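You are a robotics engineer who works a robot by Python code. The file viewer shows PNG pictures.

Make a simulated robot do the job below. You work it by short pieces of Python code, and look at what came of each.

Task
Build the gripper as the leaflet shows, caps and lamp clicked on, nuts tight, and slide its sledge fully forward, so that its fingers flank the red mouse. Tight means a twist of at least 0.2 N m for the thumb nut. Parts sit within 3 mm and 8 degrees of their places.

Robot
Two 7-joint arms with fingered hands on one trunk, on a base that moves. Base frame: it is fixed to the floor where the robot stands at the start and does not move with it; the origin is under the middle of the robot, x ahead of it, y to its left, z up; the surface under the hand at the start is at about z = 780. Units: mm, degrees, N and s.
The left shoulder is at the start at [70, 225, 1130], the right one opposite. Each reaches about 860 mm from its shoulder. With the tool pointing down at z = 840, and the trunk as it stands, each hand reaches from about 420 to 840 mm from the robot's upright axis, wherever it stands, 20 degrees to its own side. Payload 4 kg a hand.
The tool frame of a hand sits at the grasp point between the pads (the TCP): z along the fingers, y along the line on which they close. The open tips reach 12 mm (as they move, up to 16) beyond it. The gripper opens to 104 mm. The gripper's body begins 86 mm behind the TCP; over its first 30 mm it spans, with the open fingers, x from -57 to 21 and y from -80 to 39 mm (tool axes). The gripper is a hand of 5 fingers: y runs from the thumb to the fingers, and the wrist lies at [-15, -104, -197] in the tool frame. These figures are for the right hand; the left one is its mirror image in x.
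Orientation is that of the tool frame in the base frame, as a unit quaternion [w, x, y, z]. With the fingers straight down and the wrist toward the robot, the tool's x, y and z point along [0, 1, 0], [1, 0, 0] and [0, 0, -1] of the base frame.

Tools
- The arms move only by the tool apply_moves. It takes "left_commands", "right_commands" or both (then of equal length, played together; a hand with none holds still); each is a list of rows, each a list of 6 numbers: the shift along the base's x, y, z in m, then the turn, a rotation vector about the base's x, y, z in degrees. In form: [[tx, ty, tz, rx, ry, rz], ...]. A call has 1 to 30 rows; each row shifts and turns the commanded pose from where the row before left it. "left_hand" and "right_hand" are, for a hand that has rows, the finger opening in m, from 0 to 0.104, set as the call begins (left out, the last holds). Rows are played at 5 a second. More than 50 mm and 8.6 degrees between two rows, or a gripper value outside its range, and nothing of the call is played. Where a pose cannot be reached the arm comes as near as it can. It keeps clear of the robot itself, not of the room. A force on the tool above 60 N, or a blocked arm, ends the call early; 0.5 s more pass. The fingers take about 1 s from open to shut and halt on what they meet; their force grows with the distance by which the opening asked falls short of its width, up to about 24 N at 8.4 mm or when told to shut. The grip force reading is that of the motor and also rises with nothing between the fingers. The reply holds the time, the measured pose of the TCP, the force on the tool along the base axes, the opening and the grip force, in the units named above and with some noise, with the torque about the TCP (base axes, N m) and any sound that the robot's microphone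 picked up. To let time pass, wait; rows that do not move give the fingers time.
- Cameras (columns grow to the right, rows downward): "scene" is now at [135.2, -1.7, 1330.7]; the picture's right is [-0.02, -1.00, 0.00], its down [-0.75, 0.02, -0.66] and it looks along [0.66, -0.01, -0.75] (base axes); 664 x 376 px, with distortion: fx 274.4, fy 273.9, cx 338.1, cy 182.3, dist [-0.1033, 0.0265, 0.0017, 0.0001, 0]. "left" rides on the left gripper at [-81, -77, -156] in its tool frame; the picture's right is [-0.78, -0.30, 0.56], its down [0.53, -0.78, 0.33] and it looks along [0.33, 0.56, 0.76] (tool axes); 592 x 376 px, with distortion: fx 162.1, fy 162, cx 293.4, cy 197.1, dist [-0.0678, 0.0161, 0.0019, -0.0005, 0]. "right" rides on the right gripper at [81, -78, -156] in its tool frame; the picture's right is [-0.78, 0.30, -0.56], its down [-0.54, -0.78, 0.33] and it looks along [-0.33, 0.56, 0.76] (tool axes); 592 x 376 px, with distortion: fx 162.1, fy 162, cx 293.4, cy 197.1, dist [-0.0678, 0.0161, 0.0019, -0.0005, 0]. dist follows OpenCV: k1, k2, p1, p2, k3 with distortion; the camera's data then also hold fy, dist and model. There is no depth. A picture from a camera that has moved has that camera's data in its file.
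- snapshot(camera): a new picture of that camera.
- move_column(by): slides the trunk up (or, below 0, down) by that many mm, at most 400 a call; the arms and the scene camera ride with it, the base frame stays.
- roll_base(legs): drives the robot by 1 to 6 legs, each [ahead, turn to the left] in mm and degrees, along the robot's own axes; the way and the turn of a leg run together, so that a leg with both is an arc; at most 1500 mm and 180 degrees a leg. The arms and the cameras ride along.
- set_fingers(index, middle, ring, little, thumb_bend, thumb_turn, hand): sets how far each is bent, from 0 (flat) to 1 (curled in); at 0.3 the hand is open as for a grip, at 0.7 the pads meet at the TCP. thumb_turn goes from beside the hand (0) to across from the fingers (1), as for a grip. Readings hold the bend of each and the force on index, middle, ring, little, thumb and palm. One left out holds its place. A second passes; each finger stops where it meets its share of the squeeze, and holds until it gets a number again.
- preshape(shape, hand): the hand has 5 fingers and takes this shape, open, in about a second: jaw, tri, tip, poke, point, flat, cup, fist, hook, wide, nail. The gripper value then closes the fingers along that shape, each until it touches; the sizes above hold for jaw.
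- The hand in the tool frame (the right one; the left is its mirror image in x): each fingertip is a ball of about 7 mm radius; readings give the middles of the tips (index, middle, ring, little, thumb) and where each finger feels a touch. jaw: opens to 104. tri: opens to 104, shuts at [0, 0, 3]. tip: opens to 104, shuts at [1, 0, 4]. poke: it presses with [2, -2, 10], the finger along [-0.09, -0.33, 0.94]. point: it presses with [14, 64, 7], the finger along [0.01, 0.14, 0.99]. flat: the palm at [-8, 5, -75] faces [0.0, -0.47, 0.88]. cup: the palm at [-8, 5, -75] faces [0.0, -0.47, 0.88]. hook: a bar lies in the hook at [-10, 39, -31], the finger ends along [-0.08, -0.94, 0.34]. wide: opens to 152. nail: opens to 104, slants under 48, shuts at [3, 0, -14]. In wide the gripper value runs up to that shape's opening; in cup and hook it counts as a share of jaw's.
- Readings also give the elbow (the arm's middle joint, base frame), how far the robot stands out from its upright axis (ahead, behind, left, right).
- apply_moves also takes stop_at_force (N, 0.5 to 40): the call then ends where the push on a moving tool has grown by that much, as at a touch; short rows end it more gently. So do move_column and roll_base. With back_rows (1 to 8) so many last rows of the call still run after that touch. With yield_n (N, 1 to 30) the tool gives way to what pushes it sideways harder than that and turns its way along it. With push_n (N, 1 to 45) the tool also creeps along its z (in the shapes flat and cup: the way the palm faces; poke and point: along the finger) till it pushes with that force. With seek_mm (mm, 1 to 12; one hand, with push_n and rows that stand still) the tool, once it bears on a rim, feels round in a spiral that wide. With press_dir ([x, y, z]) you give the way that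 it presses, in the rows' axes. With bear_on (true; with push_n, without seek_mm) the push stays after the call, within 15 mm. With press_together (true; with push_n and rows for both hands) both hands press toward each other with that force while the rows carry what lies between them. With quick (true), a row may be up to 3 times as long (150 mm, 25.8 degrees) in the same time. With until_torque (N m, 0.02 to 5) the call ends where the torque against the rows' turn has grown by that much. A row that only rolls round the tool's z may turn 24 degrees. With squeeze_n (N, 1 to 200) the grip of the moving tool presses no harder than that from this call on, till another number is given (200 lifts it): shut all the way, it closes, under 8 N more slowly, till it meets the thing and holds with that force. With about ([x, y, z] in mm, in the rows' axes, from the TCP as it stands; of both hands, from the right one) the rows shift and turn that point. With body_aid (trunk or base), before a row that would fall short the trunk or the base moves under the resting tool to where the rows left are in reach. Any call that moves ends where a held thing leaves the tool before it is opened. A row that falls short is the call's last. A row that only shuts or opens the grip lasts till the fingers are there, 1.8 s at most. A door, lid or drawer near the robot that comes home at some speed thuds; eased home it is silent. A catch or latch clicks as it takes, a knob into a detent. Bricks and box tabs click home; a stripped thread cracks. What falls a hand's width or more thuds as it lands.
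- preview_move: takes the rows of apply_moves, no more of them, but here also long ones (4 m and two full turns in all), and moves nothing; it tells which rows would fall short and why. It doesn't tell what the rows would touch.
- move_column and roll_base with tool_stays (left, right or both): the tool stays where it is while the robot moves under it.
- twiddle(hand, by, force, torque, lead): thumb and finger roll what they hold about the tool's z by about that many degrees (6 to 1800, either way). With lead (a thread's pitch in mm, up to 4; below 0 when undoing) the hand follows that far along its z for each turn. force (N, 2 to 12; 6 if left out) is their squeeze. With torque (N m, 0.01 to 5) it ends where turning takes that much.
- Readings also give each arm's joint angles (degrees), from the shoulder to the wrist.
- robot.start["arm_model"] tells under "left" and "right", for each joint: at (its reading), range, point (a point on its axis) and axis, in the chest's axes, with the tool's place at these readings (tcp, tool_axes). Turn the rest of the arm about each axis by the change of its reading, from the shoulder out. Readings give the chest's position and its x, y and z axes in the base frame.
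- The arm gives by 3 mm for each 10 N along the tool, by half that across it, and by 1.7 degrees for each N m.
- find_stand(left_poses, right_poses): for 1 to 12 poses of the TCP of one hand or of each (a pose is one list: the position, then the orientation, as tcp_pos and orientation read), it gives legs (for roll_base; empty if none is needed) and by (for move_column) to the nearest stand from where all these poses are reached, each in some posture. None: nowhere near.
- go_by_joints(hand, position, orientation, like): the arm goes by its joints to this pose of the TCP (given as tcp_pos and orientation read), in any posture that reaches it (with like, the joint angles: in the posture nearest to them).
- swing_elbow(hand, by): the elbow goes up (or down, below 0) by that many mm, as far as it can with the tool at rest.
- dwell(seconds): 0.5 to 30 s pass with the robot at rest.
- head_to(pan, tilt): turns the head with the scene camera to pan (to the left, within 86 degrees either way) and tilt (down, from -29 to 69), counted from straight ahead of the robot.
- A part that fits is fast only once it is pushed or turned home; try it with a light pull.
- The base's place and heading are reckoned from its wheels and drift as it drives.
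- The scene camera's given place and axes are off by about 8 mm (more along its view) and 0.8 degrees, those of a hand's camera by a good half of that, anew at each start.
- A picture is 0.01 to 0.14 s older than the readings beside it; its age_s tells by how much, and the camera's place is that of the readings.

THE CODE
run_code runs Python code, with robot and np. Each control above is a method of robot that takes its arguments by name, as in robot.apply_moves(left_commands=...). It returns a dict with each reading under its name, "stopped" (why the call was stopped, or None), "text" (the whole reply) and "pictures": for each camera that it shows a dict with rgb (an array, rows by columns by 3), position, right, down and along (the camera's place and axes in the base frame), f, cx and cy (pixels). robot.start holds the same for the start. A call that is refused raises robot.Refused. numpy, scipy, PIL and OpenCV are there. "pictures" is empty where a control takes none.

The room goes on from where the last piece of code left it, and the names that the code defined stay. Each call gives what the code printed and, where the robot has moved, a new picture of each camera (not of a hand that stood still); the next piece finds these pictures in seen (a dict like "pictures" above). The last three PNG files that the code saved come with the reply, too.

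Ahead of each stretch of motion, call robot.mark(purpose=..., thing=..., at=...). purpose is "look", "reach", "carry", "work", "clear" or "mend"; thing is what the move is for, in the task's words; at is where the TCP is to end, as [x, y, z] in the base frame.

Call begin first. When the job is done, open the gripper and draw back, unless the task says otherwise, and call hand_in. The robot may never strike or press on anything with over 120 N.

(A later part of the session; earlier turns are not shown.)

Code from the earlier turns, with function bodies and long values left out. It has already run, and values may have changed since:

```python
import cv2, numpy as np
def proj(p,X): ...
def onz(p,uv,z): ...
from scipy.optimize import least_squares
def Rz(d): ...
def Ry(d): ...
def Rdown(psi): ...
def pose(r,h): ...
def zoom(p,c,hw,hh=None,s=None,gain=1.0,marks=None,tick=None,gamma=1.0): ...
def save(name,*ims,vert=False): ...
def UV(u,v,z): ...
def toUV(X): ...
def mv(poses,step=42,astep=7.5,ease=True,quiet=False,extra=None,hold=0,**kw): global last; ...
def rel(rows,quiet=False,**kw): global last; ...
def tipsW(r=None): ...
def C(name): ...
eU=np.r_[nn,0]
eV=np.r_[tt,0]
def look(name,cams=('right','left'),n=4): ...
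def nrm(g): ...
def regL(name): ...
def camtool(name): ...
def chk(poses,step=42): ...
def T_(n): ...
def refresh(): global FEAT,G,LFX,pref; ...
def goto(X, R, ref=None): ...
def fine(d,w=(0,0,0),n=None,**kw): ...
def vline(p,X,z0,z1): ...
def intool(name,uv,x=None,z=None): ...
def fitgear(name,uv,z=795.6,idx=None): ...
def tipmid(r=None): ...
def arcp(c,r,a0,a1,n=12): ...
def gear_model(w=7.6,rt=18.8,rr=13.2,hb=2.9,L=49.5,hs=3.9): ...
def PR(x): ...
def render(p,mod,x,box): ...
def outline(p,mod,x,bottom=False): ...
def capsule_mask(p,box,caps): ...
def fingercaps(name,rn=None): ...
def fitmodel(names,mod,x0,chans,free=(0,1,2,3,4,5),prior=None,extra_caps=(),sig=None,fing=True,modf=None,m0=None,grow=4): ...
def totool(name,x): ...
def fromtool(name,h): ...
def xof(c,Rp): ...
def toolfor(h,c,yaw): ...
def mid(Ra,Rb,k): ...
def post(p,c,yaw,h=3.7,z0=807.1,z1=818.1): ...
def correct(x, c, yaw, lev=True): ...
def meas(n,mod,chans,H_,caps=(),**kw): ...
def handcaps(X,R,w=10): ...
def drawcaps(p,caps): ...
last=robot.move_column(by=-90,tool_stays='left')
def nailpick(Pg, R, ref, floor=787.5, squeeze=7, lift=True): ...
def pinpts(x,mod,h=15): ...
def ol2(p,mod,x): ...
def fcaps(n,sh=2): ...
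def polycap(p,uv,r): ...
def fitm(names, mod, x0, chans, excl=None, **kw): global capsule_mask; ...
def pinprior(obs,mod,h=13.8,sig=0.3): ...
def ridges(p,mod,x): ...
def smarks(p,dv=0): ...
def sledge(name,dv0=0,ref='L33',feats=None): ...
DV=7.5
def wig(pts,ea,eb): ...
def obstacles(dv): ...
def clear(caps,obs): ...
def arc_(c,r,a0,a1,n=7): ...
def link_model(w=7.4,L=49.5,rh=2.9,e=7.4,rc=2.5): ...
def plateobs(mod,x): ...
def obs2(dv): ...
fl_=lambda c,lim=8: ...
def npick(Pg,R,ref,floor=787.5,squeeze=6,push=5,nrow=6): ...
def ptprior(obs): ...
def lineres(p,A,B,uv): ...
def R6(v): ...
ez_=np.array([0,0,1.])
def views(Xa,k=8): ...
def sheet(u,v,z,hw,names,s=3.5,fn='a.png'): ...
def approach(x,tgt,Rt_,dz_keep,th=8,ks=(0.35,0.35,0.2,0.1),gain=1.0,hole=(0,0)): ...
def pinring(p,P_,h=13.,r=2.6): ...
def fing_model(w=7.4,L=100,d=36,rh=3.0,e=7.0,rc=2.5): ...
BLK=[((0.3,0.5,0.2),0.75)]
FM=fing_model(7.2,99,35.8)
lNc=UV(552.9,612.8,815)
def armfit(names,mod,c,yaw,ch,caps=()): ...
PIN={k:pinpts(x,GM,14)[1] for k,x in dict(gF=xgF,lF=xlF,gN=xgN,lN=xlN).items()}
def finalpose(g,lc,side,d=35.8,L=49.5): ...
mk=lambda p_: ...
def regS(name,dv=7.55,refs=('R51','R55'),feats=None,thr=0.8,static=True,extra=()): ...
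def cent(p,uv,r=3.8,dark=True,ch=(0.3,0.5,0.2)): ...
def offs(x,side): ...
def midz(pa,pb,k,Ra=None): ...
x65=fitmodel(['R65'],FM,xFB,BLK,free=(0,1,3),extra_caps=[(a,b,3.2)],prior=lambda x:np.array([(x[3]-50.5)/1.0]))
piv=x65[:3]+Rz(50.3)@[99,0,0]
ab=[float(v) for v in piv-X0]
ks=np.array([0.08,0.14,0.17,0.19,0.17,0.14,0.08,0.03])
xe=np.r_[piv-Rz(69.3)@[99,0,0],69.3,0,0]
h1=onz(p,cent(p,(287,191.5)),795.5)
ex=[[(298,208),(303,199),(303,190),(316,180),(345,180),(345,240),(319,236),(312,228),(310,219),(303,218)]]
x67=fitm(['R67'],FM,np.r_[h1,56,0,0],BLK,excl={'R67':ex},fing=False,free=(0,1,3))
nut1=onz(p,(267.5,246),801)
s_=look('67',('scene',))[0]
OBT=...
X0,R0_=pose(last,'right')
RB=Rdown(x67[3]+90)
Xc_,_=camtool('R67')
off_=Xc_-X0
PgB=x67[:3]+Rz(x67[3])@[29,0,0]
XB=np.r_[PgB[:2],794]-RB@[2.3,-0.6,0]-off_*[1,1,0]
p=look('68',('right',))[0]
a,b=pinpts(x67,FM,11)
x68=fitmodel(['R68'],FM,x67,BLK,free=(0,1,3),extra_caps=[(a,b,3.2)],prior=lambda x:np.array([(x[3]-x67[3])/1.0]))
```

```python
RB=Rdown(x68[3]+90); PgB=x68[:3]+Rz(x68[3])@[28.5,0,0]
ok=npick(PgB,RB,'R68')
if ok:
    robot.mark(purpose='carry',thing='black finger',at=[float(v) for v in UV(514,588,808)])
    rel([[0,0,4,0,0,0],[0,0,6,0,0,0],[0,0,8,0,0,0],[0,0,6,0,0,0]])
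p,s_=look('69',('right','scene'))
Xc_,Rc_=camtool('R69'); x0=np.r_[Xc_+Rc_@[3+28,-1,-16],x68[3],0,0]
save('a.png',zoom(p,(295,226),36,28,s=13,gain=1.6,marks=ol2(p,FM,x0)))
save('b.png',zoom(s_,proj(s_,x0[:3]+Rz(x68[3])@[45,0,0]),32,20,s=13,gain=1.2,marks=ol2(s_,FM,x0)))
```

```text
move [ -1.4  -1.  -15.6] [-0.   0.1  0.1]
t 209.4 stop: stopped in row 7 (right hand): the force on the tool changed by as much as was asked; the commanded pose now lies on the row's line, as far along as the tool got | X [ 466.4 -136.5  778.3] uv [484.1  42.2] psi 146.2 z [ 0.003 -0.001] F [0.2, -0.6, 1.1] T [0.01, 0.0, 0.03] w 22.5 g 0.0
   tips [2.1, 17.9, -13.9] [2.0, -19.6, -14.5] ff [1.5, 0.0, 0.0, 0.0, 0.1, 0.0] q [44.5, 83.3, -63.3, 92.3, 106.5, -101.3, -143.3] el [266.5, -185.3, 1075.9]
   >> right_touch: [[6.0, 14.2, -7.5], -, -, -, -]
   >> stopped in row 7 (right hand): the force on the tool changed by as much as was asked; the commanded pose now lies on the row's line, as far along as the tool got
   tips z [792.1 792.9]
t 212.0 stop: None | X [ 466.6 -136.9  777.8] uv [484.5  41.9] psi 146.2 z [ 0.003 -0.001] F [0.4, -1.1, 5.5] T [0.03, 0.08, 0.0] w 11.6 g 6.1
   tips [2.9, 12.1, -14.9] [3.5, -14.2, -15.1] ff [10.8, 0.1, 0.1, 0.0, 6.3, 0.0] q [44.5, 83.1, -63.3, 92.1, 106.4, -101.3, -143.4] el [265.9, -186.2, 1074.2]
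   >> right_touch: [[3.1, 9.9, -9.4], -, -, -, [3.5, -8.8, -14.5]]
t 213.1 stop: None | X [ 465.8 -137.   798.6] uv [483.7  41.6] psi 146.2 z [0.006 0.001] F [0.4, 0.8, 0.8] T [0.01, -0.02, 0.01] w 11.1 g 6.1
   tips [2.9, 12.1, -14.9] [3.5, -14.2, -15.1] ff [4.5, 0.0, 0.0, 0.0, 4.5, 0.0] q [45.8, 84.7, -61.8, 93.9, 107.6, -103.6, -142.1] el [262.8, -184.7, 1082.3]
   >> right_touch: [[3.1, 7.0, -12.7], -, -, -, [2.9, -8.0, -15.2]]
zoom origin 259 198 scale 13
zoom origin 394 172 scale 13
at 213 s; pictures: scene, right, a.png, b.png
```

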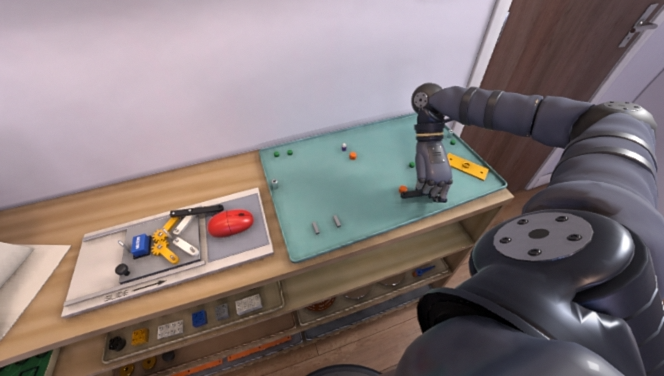

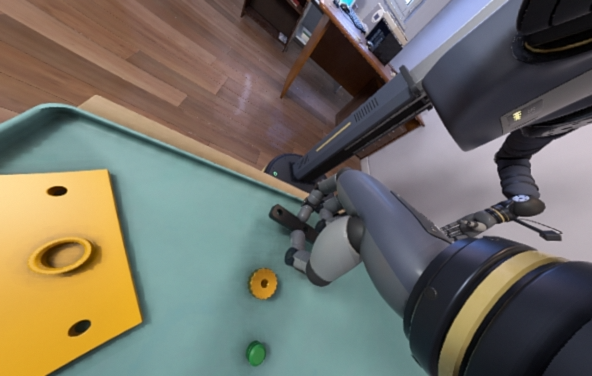

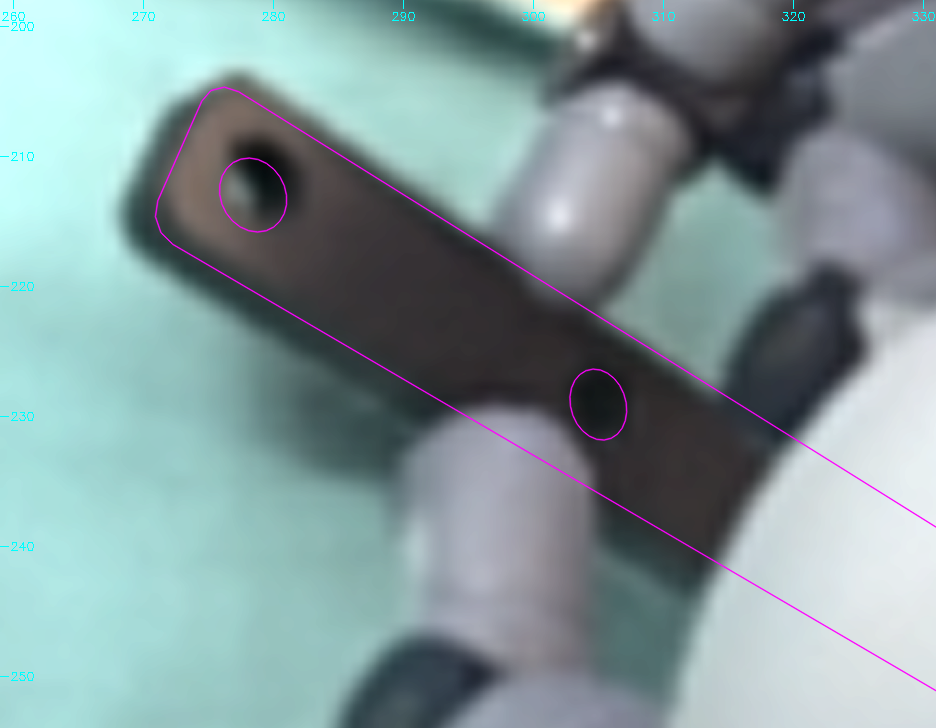

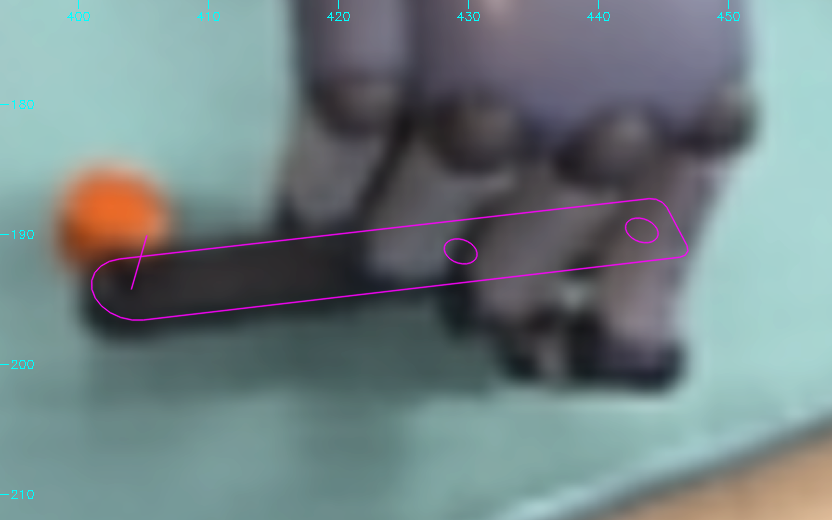

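```python
lN2_,yfN,_=finalpose(PIN['gN'],lNc,'N'); print(toUV(lN2_),yfN,_)
X0,R0_=pose(last,'right'); Rn=Rdown(yfN+90)
hin=np.array([31-35.8,-1,-16.])
Xn=PIN['lN']+[0,0,8+13]-Rn@hin
way=[(X0+[3,2,26],R0_),(X0+[50,50,62],Rdown(125)),((X0+Xn)/2+[30,0,58],Rdown(60)),(Xn+[-18,-85,34],Rdown(-2)),(Xn+[-2,-14,20],Rn),(Xn+[0,-1,7],Rn),(Xn,Rn)]
print(Xn,chk(way,34))
mv(way,step=34,astep=7)
p,q=look('70'); q=regL('L70'); print(sledge('L70',DV)); p=regS('R70')
Xc_,Rc_=camtool('R70'); x0=np.r_[Xc_+Rc_@[31,-1,-17],yfN,0,0]
save('a.png',zoom(p,(280,226),44,32,s=11,gain=1.5,gamma=0.8,marks=outline(p,FM,x0)+mk(p)))
save('b.png',zoom(q,(492,195),40,55,s=8,gain=1.3,gamma=0.8,marks=outline(q,FM,x0)+mk(q)))
```

```text
[513.13994061 583.31461926 829.        ] -106.60960294745107 -164.74000000000018
rows 26 max u [629, 631, 635, 643, 649, 648, 644, 638, 630, 620, 608, 596, 585, 589, 592, 594, 596, 596, 596, 594, 591, 586, 579, 571, 566, 564, 564]
every row is in reach
right fingertips at the last pose, as now bent (base frame): [[706.0, 357.0, 850.0], [689.0, 350.0, 895.0], [681.0, 335.0, 900.0], [677.0, 324.0, 905.0], [681.0, 364.0, 851.0]]
[693.50237231 357.17715545 834.        ] None
t 219.0 stop: None | X [695.7 358.4 836.5] uv [518.  586.6] psi -16.7 z [0.002 0.007] F [0.7, -0.3, -1.4] T [-0.02, -0.02, -0.02] w 10.4 g 5.8
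   tips [2.9, 12.1, -14.9] [1.8, -13.6, -14.9] ff [5.1, 0.1, 0.1, 0.0, 5.1, 0.0] q [66.2, 12.1, -78.9, 105.4, 30.8, -105.3, 92.2] el [543.2, 68.3, 981.8]
   >> right_touch: [[2.7, 7.2, -11.8], -, -, -, [2.3, -8.2, -13.9]]
reg L70 n 41 inl 38 med 0.12 d [ 0.46 -0.68 -0.48  0.02 -0.1   0.06]
   text score 0.99 du -0.17 dv 7.78
   knob score 0.91 du 0.06 dv 7.04
   frame score 0.92 du 0.03 dv 7.94
   gear score 0.98 du -0.05 dv 7.62
   knobfoot score 0.98 du 0.13 dv 7.40
[0.02946673 7.61592454]
reg R70 n 16 inl 13 med 0.17 d [-0.08 -0.22 -0.87  0.02  0.01 -0.02]
   err [0.18 0.12 0.12 0.17 0.18 0.15 0.24 0.7  0.51 0.99 0.09 0.04 0.01 0.09 0.2  0.31]
zoom origin 236 194 scale 11
zoom origin 452 140 scale 8
at 219 s; pictures: scene, right, a.png, b.png
```

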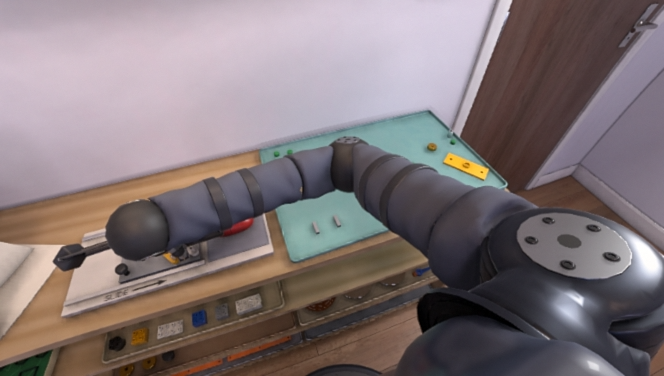

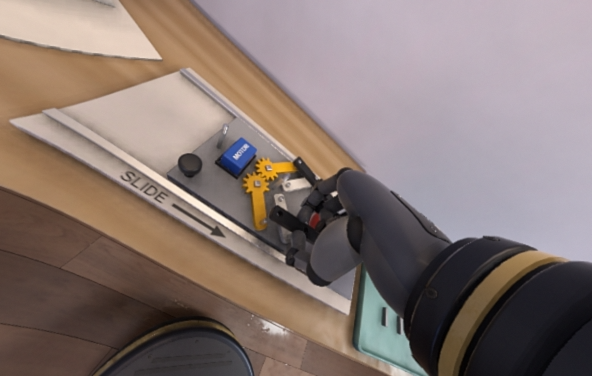

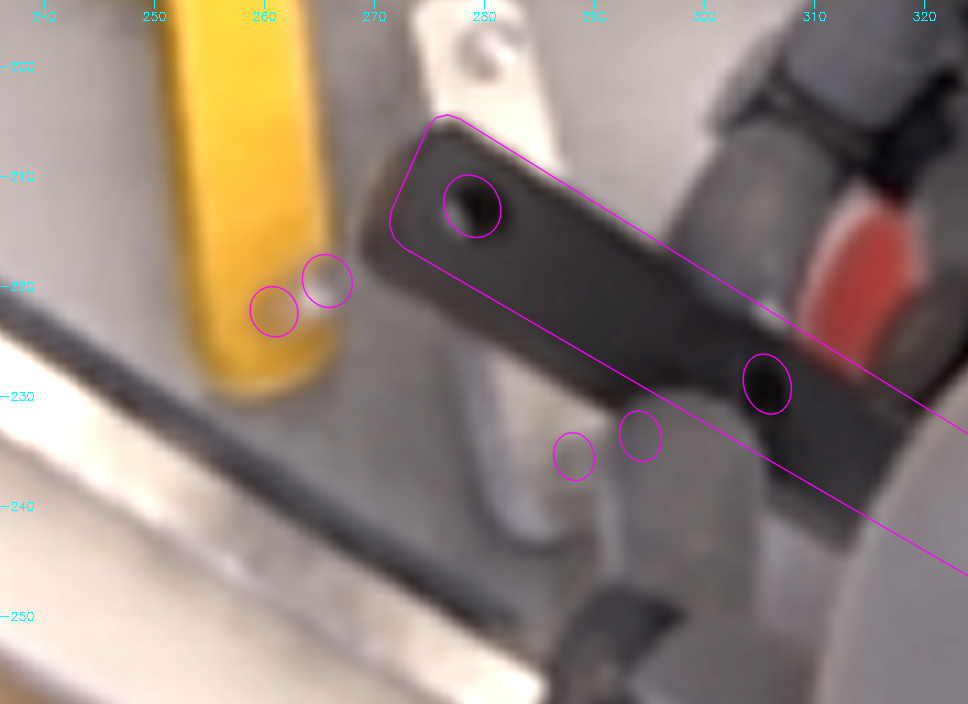

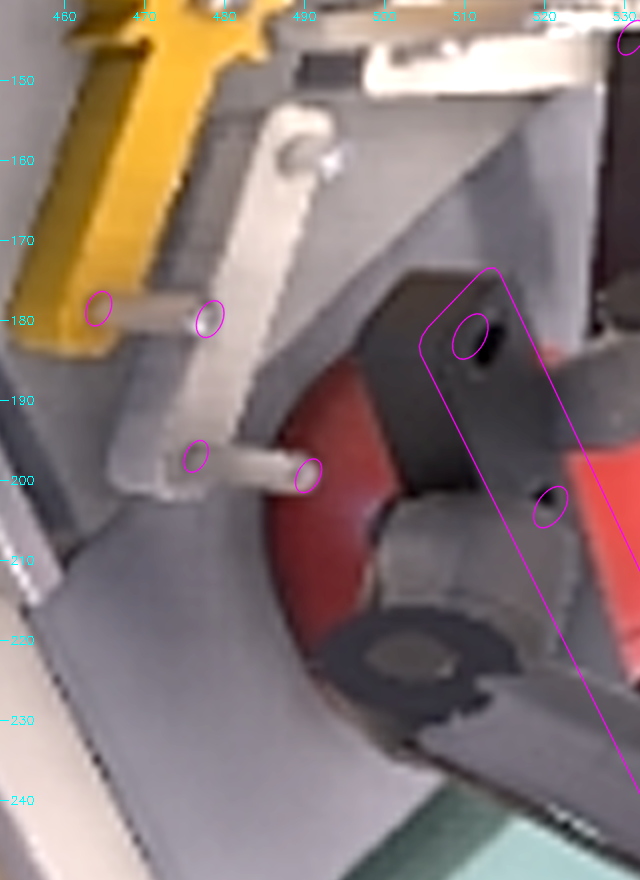

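```python
PIN['lN']=UV(515.5,579.9,829)
def ptfit(obs,x0,prior=None):
    f0=ptprior(obs); f=lambda x:np.r_[f0(x),prior(x) if prior else []]
    s=least_squares(f,x0); x=s.x; R=PR(x)
    print('ptfit uv',np.round(toUV(x[:3]),2),'yaw %.1f pitch %.1f roll %.1f'%(x[3],np.degrees(np.arcsin(-R[2,0])),np.degrees(np.arcsin(R[2,1]))),'res',np.round(f0(x),1)); return x
u1,u2=cent(p,(279.4,212.8)),cent(p,(305.6,229.0)); print(u1,u2)
exL=[[(497,201),(535,195),(535,260),(480,260),(488,222)],[(519,182),(535,178),(535,197),(521,197)]]
exR2=[[(290,233),(294,229),(299,228),(304,232),(306,240),(306,270),(284,270)],[(309,262),(313,241),(319,233),(314,229),(311,226),(304,222),(298,218),(295,215),(296,205),(345,205),(345,262)]]
pr=ptprior([('R70',(0,0,0),u1-[0.3,0],0.3),('R70',(35.8,0,0),u2,0.25),('L70',(0,0,0),(512.5,182.6),0.4),('L70',(35.8,0,0),(520.3,203.2),0.7)])
xi=x0.copy(); xi[2]+=1
x70=fitm(['R70','L70'],FM,xi,BLK,excl={'L70':exL,'R70':exR2},fing=False,prior=pr); offs(x70,'N')
print('pitch, roll',np.degrees(np.arcsin(-PR(x70)[2,0])),np.degrees(np.arcsin(PR(x70)[2,1])))
save('a.png',zoom(p,(280,226),44,32,s=11,gain=1.5,gamma=0.8,marks=outline(p,FM,x70,True)+mk(p)))
save('b.png',zoom(q,(503,197),32,32,s=12,gain=1.6,gamma=0.8,marks=outline(q,FM,x70,True)+mk(q)))
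```

```text
[280.11120726 212.97394223] [305.57408094 229.56264133]
fit ['R70', 'L70'] uv [512.89 615.75 854.17] yaw,rx,ry [-105.4    4.5    0.7] se [0.19 0.22 0.19 0.42 0.51 1.2 ] m [] cost 409.0
g hole-pin u,v,z [ 2.36 -2.7  17.19]
l hole-pin u,v,z [ 0.72  0.88 14.6 ]
pitch, roll 4.159936807894557 -1.8433477999365644
zoom origin 236 194 scale 11
zoom origin 471 165 scale 12
at 219 s; pictures: a.png, b.png
```

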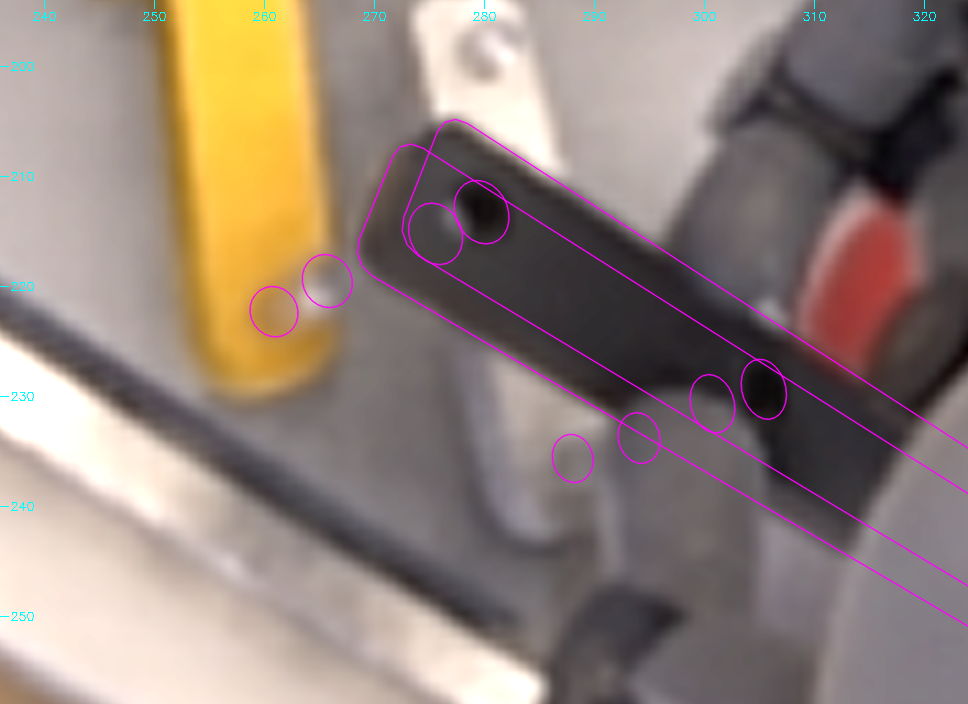

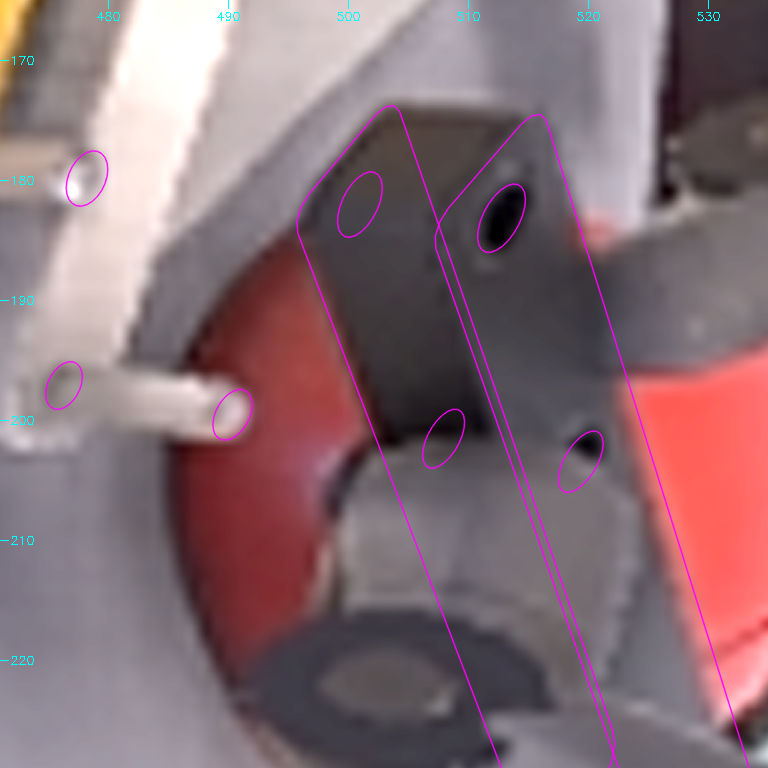

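```python
H=totool('R70',x70)
approach(x70,PIN['lN'],Rz(yfN)@Ry(6),3,gain=0.9,hole=(35.8,0),ks=(0.25,0.3,0.25,0.13,0.07))
def mfing(n,H,side,lb=(495,195),hl=None):
    p,q=look(n); q=regL('L'+n); p=regS('R'+n)
    x0=fromtool('R'+n,H); offs(x0,side)
    save('a.png',zoom(p,(283,224),34,24,s=14,gain=1.5,gamma=0.8,marks=outline(p,FM,x0,True)+mk(p)))
    save('b.png',zoom(q,lb,26,26,s=14,gain=1.6,gamma=0.8,marks=outline(q,FM,x0,True)+mk(q)),zoom(q,lb,26,26,s=14,gain=1.6,gamma=0.8))
    return p,q,x0
p,q,x0=mfing('71',H,'N')
```

```text
d [ -0.89  -0.5  -11.6 ] w [ 1.3 -2.3 -1.3]
t 220.1 stop: None | X [692.3 358.  824.5] uv [515. 585.] psi -17.9 z [0.044 0.022] F [-0.6, 0.7, -0.2] T [-0.01, -0.02, 0.03] w 10.3 g 6.1
   tips [2.9, 12.1, -14.9] [1.8, -13.6, -14.9] ff [5.2, 0.0, 0.0, 0.1, 5.1, 0.0] q [64.4, 12.8, -80.3, 106.5, 27.1, -104.4, 94.9] el [534.5, 65.2, 970.4]
   >> right_touch: [[3.6, 7.7, -12.8], -, -, -, [2.3, -8.2, -14.8]]
reg L71 n 42 inl 37 med 0.10 d [ 0.58 -0.55 -0.52  0.01 -0.08  0.05]
reg R71 n 15 inl 13 med 0.10 d [-0.03 -0.87 -0.45  0.01  0.01 -0.06]
   err [0.19 0.08 0.06 0.1  0.13 0.05 0.18 0.76 0.52 0.1  0.08 0.02 0.04 0.16 0.26]
g hole-pin u,v,z [ 2.18 -4.44  5.77]
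l hole-pin u,v,z [-0.15 -0.84  2.13]
zoom origin 249 200 scale 14
zoom origin 469 169 scale 14
zoom origin 469 169 scale 14
at 220 s; pictures: scene, right, a.png, b.png
```

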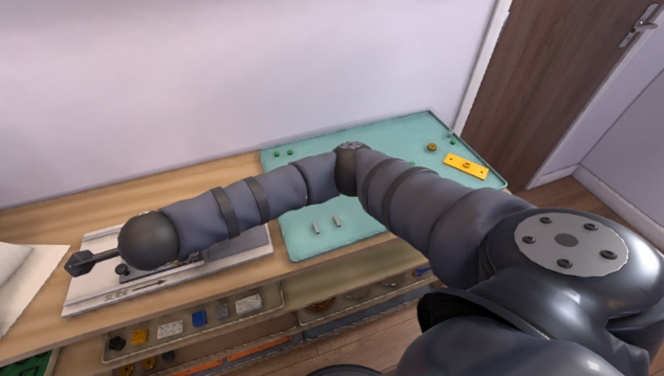

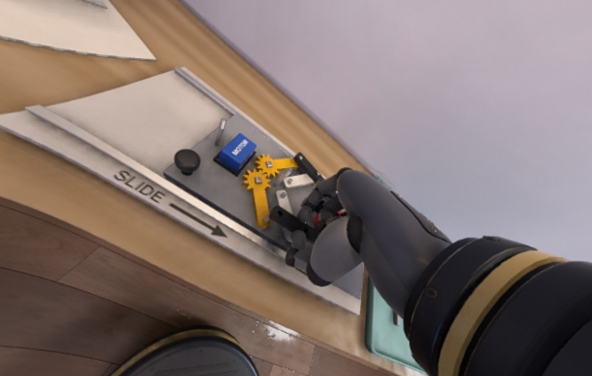

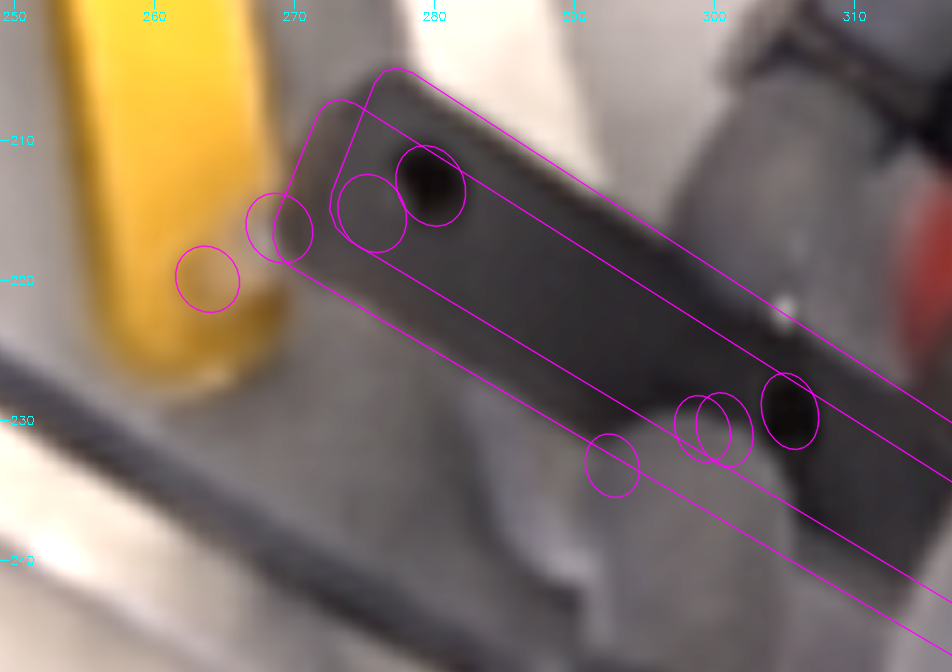

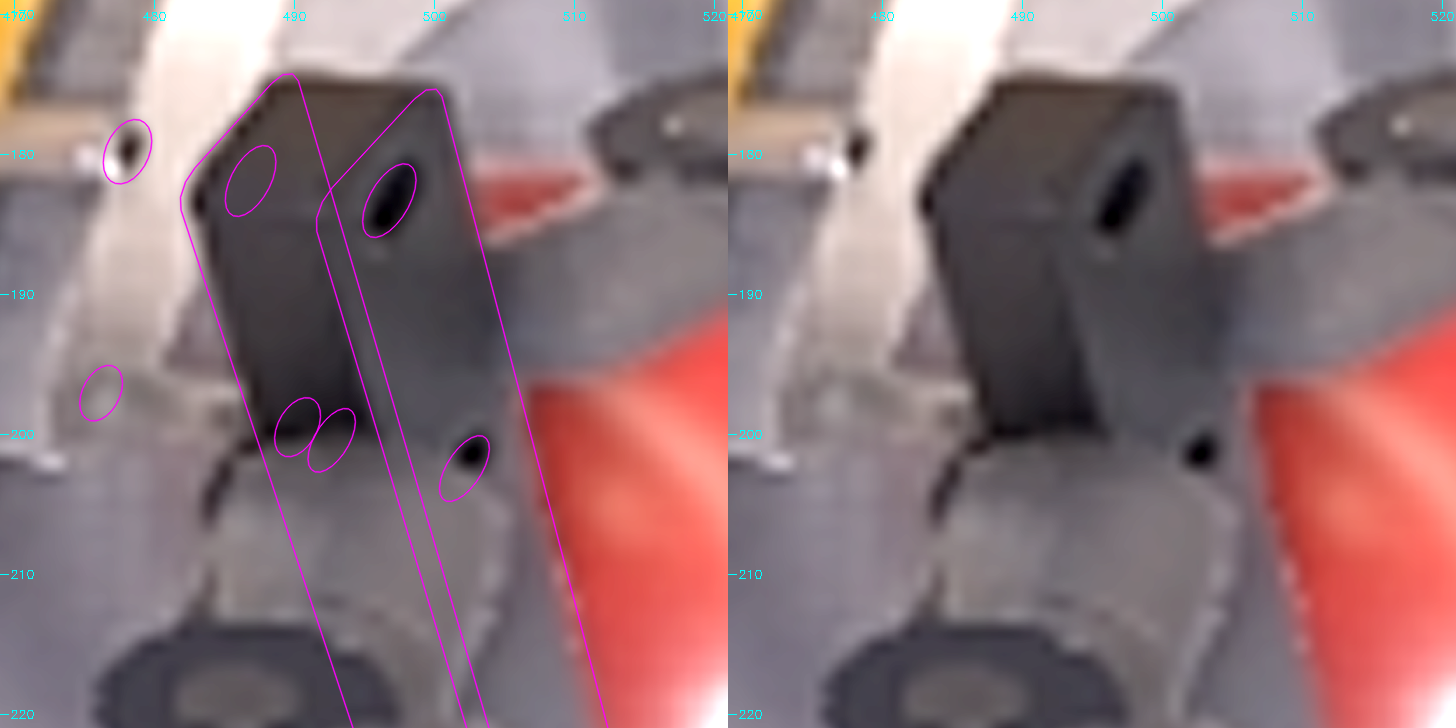

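```python
c=0.15*eU+0.8*eV
rel([R6(c*0.6-0.7*ez_),R6(c*0.4-0.9*ez_),R6(-1.2*ez_),R6(-1.2*ez_),R6(-1.0*ez_)],stop_at_force=2.5)
p,q,x0=mfing('72',H,'N',(492,195))
```

```text
t 221.6 stop: None | X [693.6 358.  818.8] uv [516.2 585.5] psi -18.0 z [0.042 0.023] F [0.7, 0.3, 0.7] T [0.0, 0.01, -0.01] w 10.3 g 6.3
   tips [2.9, 12.1, -14.9] [1.8, -13.6, -14.9] ff [5.2, 0.0, 0.0, 0.0, 5.2, 0.1] q [64.0, 12.7, -80.6, 106.2, 26.7, -104.0, 95.1] el [532.5, 68.0, 967.1]
   >> right_touch: [[2.3, 6.0, -12.7], -, -, -, [2.1, -7.8, -13.5]]
reg L72 n 42 inl 38 med 0.11 d [ 0.35 -0.57 -0.43  0.02 -0.11  0.08]
reg R72 n 16 inl 15 med 0.13 d [ 0.03  0.22 -0.14  0.02  0.01  0.03]
   err [0.15 0.03 0.12 0.12 0.12 0.04 0.21 0.43 0.3  1.33 0.16 0.07 0.03 0.11 0.14 0.28]
g hole-pin u,v,z [ 1.57 -3.45  1.64]
l hole-pin u,v,z [-0.8   0.15 -1.97]
zoom origin 249 200 scale 14
zoom origin 466 169 scale 14
zoom origin 466 169 scale 14
at 222 s; pictures: scene, right, a.png, b.png
```

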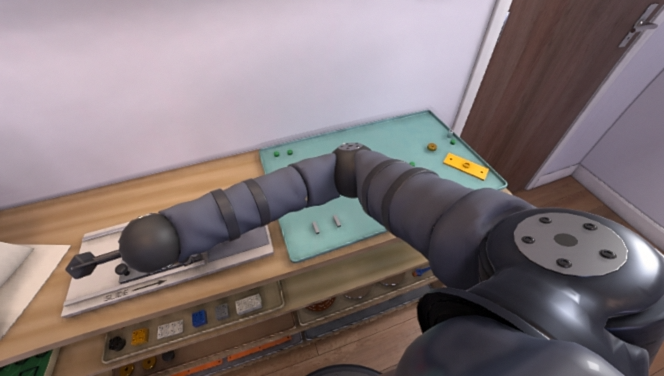

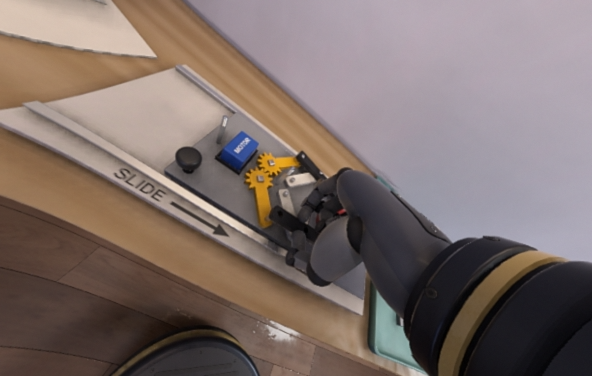

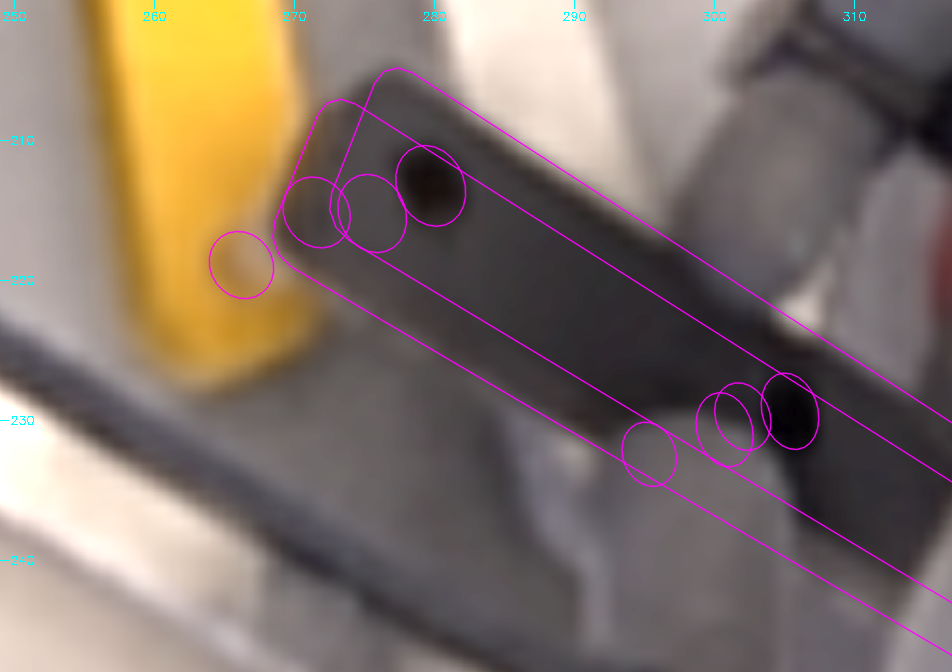

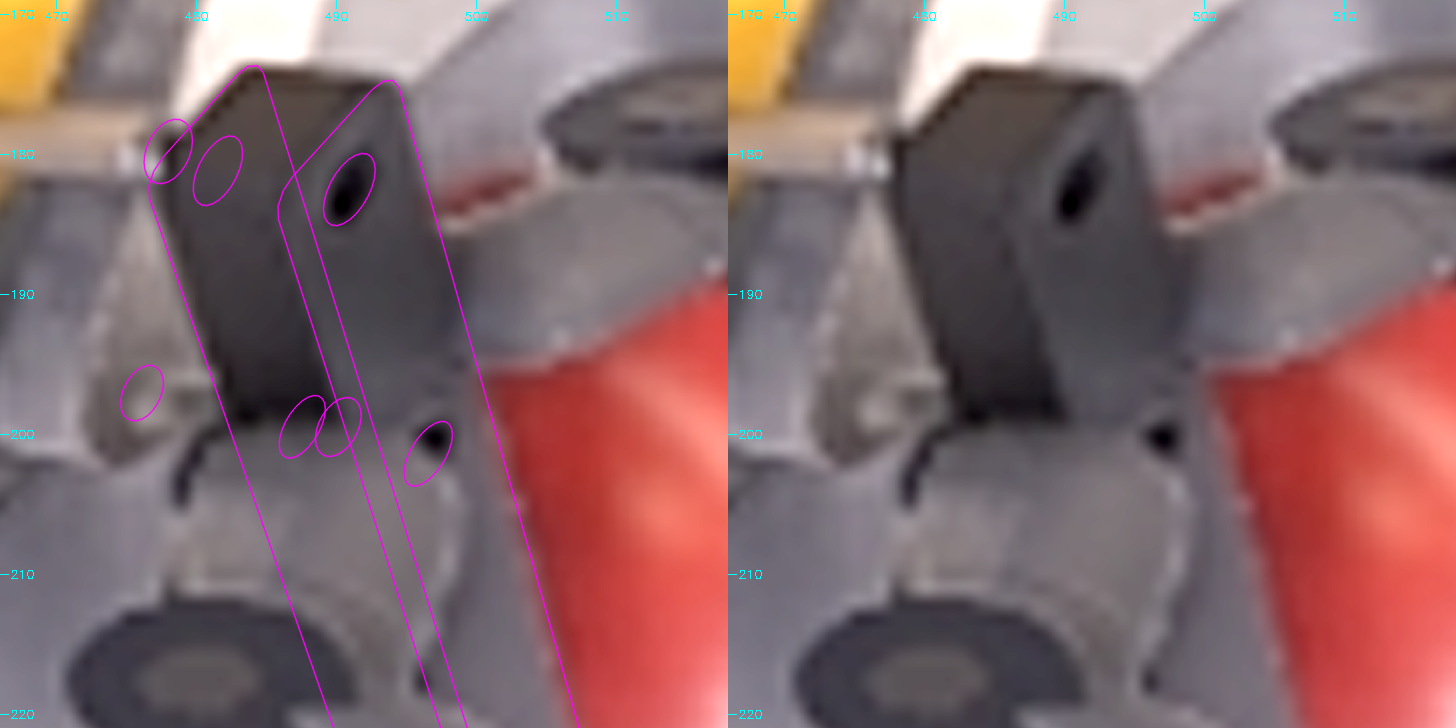

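```python
robot.mark(purpose='work',thing='black finger',at=[float(v) for v in pose(last,'right')[0]+[0,3,-12]])
c=-1.45*eU+3.1*eV
rel([R6(c*0.15-0.5*ez_),R6(c*0.3-0.3*ez_),R6(c*0.3),R6(c*0.17),R6(c*0.08)],stop_at_force=3)
p,q,x0=mfing('73',H,'N',(489,193))
```

```text
t 223.0 stop: None | X [694.5 360.3 818.1] uv [516.2 588. ] psi -18.0 z [0.042 0.023] F [-0.7, 0.1, 0.1] T [-0.01, -0.03, 0.02] w 10.5 g 5.7
   tips [2.9, 12.1, -14.9] [3.3, -14.8, -15.0] ff [5.5, 0.0, 0.0, 0.0, 5.5, 0.0] q [63.9, 12.2, -80.7, 105.7, 26.5, -103.9, 95.1] el [535.9, 72.0, 966.9]
   >> right_touch: [[2.3, 7.4, -11.7], -, -, -, [2.8, -8.4, -14.5]]
reg L73 n 43 inl 39 med 0.11 d [ 0.29 -0.56 -0.41  0.02 -0.12  0.09]
reg R73 n 15 inl 13 med 0.12 d [ 0.09 -0.57 -0.09  0.   -0.01 -0.05]
   err [0.14 0.04 0.12 0.09 0.18 0.08 0.16 1.08 0.88 0.09 0.04 0.02 0.05 0.14 0.29]
g hole-pin u,v,z [ 1.04 -0.77  0.56]
l hole-pin u,v,z [-1.32  2.83 -3.03]
zoom origin 249 200 scale 14
zoom origin 463 167 scale 14
zoom origin 463 167 scale 14
at 223 s; pictures: scene, a.png, b.png
```

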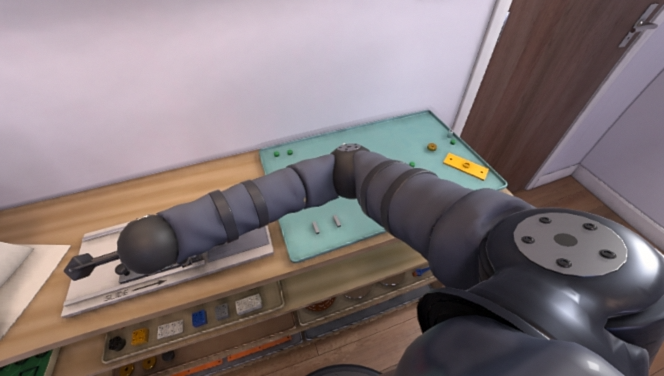

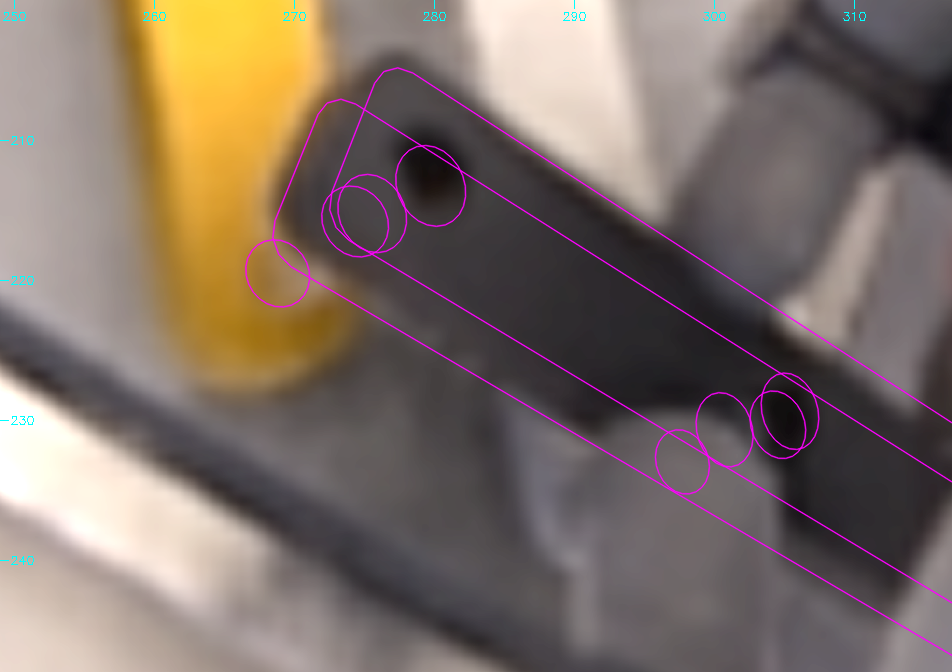

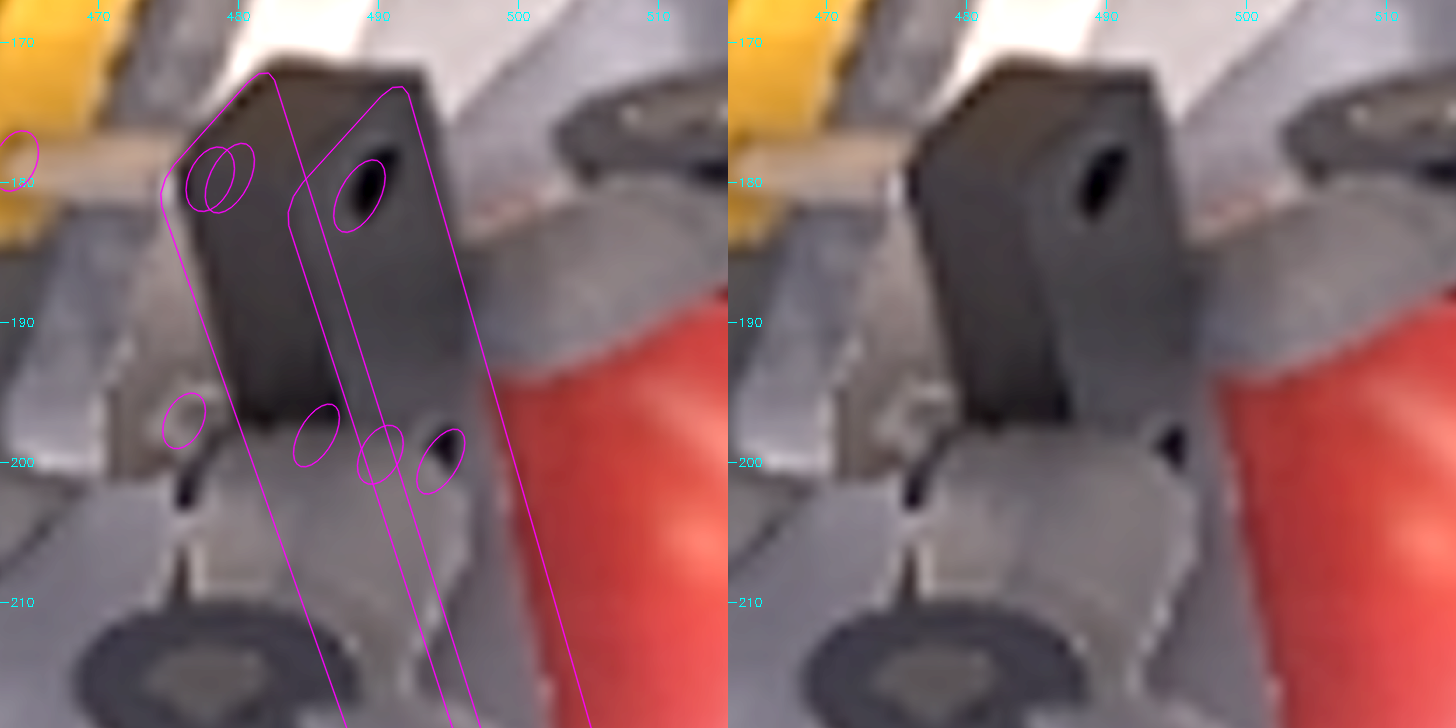

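```python
def rfit(n,x0,uvL,exL,uvR=None,side='N'):
    p,q=C('R'+n),C('L'+n)
    u1=cent(p,uvR or proj(p,x0[:3])); u2=cent(p,proj(p,x0[:3]+PR(x0)@[35.8,0,0])); uL=cent(q,uvL,3.2); print(u1,u2,uL)
    pr=ptprior([('R'+n,(0,0,0),u1,0.25),('R'+n,(35.8,0,0),u2,0.3),('L'+n,(0,0,0),uL,0.25)])
    x=fitm(['R'+n,'L'+n],FM,x0,BLK,excl={'L'+n:exL,'R'+n:exR2},fing=False,prior=pr); offs(x,side)
    print('pitch, roll',np.degrees(np.arcsin(-PR(x)[2,0])),np.degrees(np.arcsin(PR(x)[2,1]))); return x
x73=rfit('73',x0,(489.6,180.1),[[(474,198),(497,197),(498,260),(460,260)],[(496,172),(520,172),(520,194),(498,194)]],(279.7,212))
save('a.png',zoom(p,(283,224),34,24,s=14,gain=1.5,gamma=0.8,marks=outline(p,FM,x73,True)+mk(p)))
save('b.png',zoom(q,(489,193),26,26,s=14,gain=1.6,gamma=0.8,marks=outline(q,FM,x73,True)+mk(q)))
```

```text
[279.89071018 212.00946923] [305.20260809 230.03441729] [489.71795033 179.92169421]
fit ['R73', 'L73'] uv [511.97 618.12 838.2 ] yaw,rx,ry [-110.     4.6   -2.1] se [0.19 0.24 0.22 0.36 0.61 1.22] m [] cost 296.2
g hole-pin u,v,z [ 1.79 -0.17  1.23]
l hole-pin u,v,z [-2.67  3.27 -1.92]
pitch, roll 5.047769088806944 0.35649825200586766
zoom origin 249 200 scale 14
zoom origin 463 167 scale 14
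at 223 s; pictures: a.png, b.png
```

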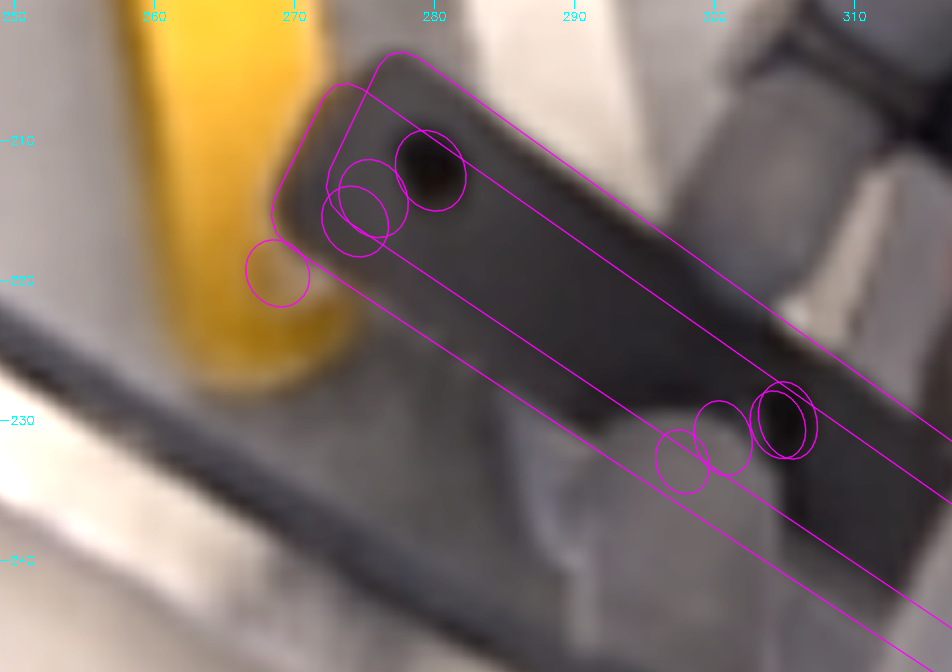

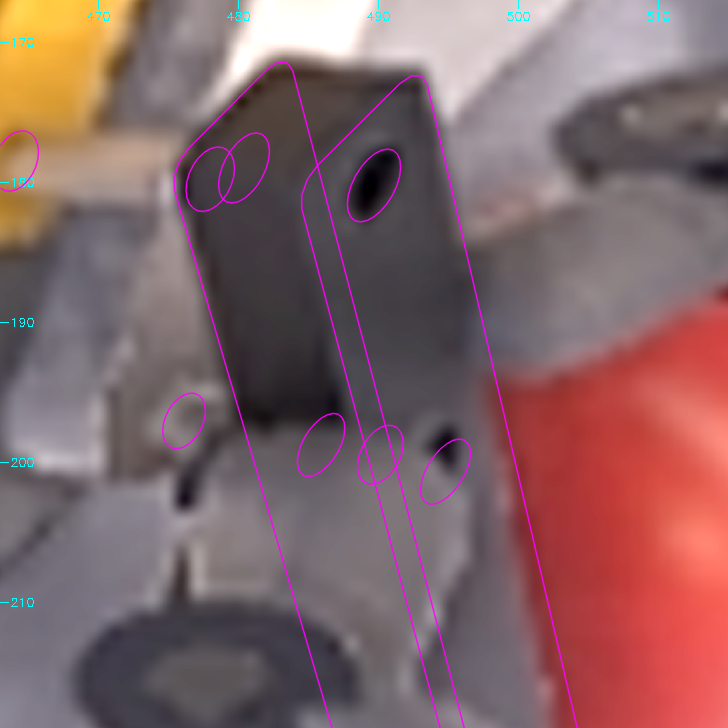

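```python
H=totool('R73',x73)
X0,_=pose(last,'right'); ab=[float(v) for v in x73[:3]+PR(x73)@[35.8,0,-8]-X0]
rel([list(-0.15*eU*k-0.4*ez_*k)+[0,0,2.5*k] for k in (0.35,0.35,0.2,0.1)],about=ab)
p,q,x0=mfing('74',H,'N',(489,193))
x74=rfit('74',x0,tuple(proj(q,x0[:3])),[[(474,198),(497,197),(498,260),(460,260)],[(495,172),(520,172),(520,194),(498,194)]])
```

```text
t 224.0 stop: None | X [693.2 361.3 817.3] uv [514.6 588.4] psi -15.8 z [0.042 0.024] F [-0.7, -0.2, -0.7] T [0.01, 0.01, 0.05] w 10.5 g 5.3
   tips [2.9, 12.1, -14.9] [3.3, -14.8, -15.0] ff [5.4, 0.0, 0.1, 0.0, 5.4, 0.1] q [63.9, 12.9, -80.9, 106.4, 26.6, -102.5, 93.6] el [533.8, 66.1, 968.0]
   >> right_touch: [[3.7, 7.1, -11.9], -, -, -, [3.1, -7.9, -13.9]]
reg L74 n 43 inl 37 med 0.15 d [ 0.56 -0.65 -0.53  0.01 -0.08  0.05]
reg R74 n 15 inl 14 med 0.12 d [ 0.59 -0.51 -0.97  0.   -0.   -0.03]
   err [0.12 0.03 0.11 0.12 0.08 0.05 0.17 0.72 0.5  0.09 0.07 0.04 0.16 0.16 0.35]
g hole-pin u,v,z [-0.61 -0.    0.7 ]
l hole-pin u,v,z [-3.74  3.5  -2.44]
zoom origin 249 200 scale 14
zoom origin 463 167 scale 14
zoom origin 463 167 scale 14
[279.92980838 211.94410806] [305.37365347 229.93381595] [487.35524938 181.28981638]
fit ['R74', 'L74'] uv [510.01 618.08 837.14] yaw,rx,ry [-108.5    4.1   -2.1] se [0.19 0.25 0.23 0.4  0.63 1.29] m [] cost 310.5
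g hole-pin u,v,z [-0.14 -0.28  0.17]
l hole-pin u,v,z [-3.68  3.17 -2.67]
pitch, roll 4.5537797630672925 0.7000071913725376
at 224 s; pictures: scene, a.png, b.png
```

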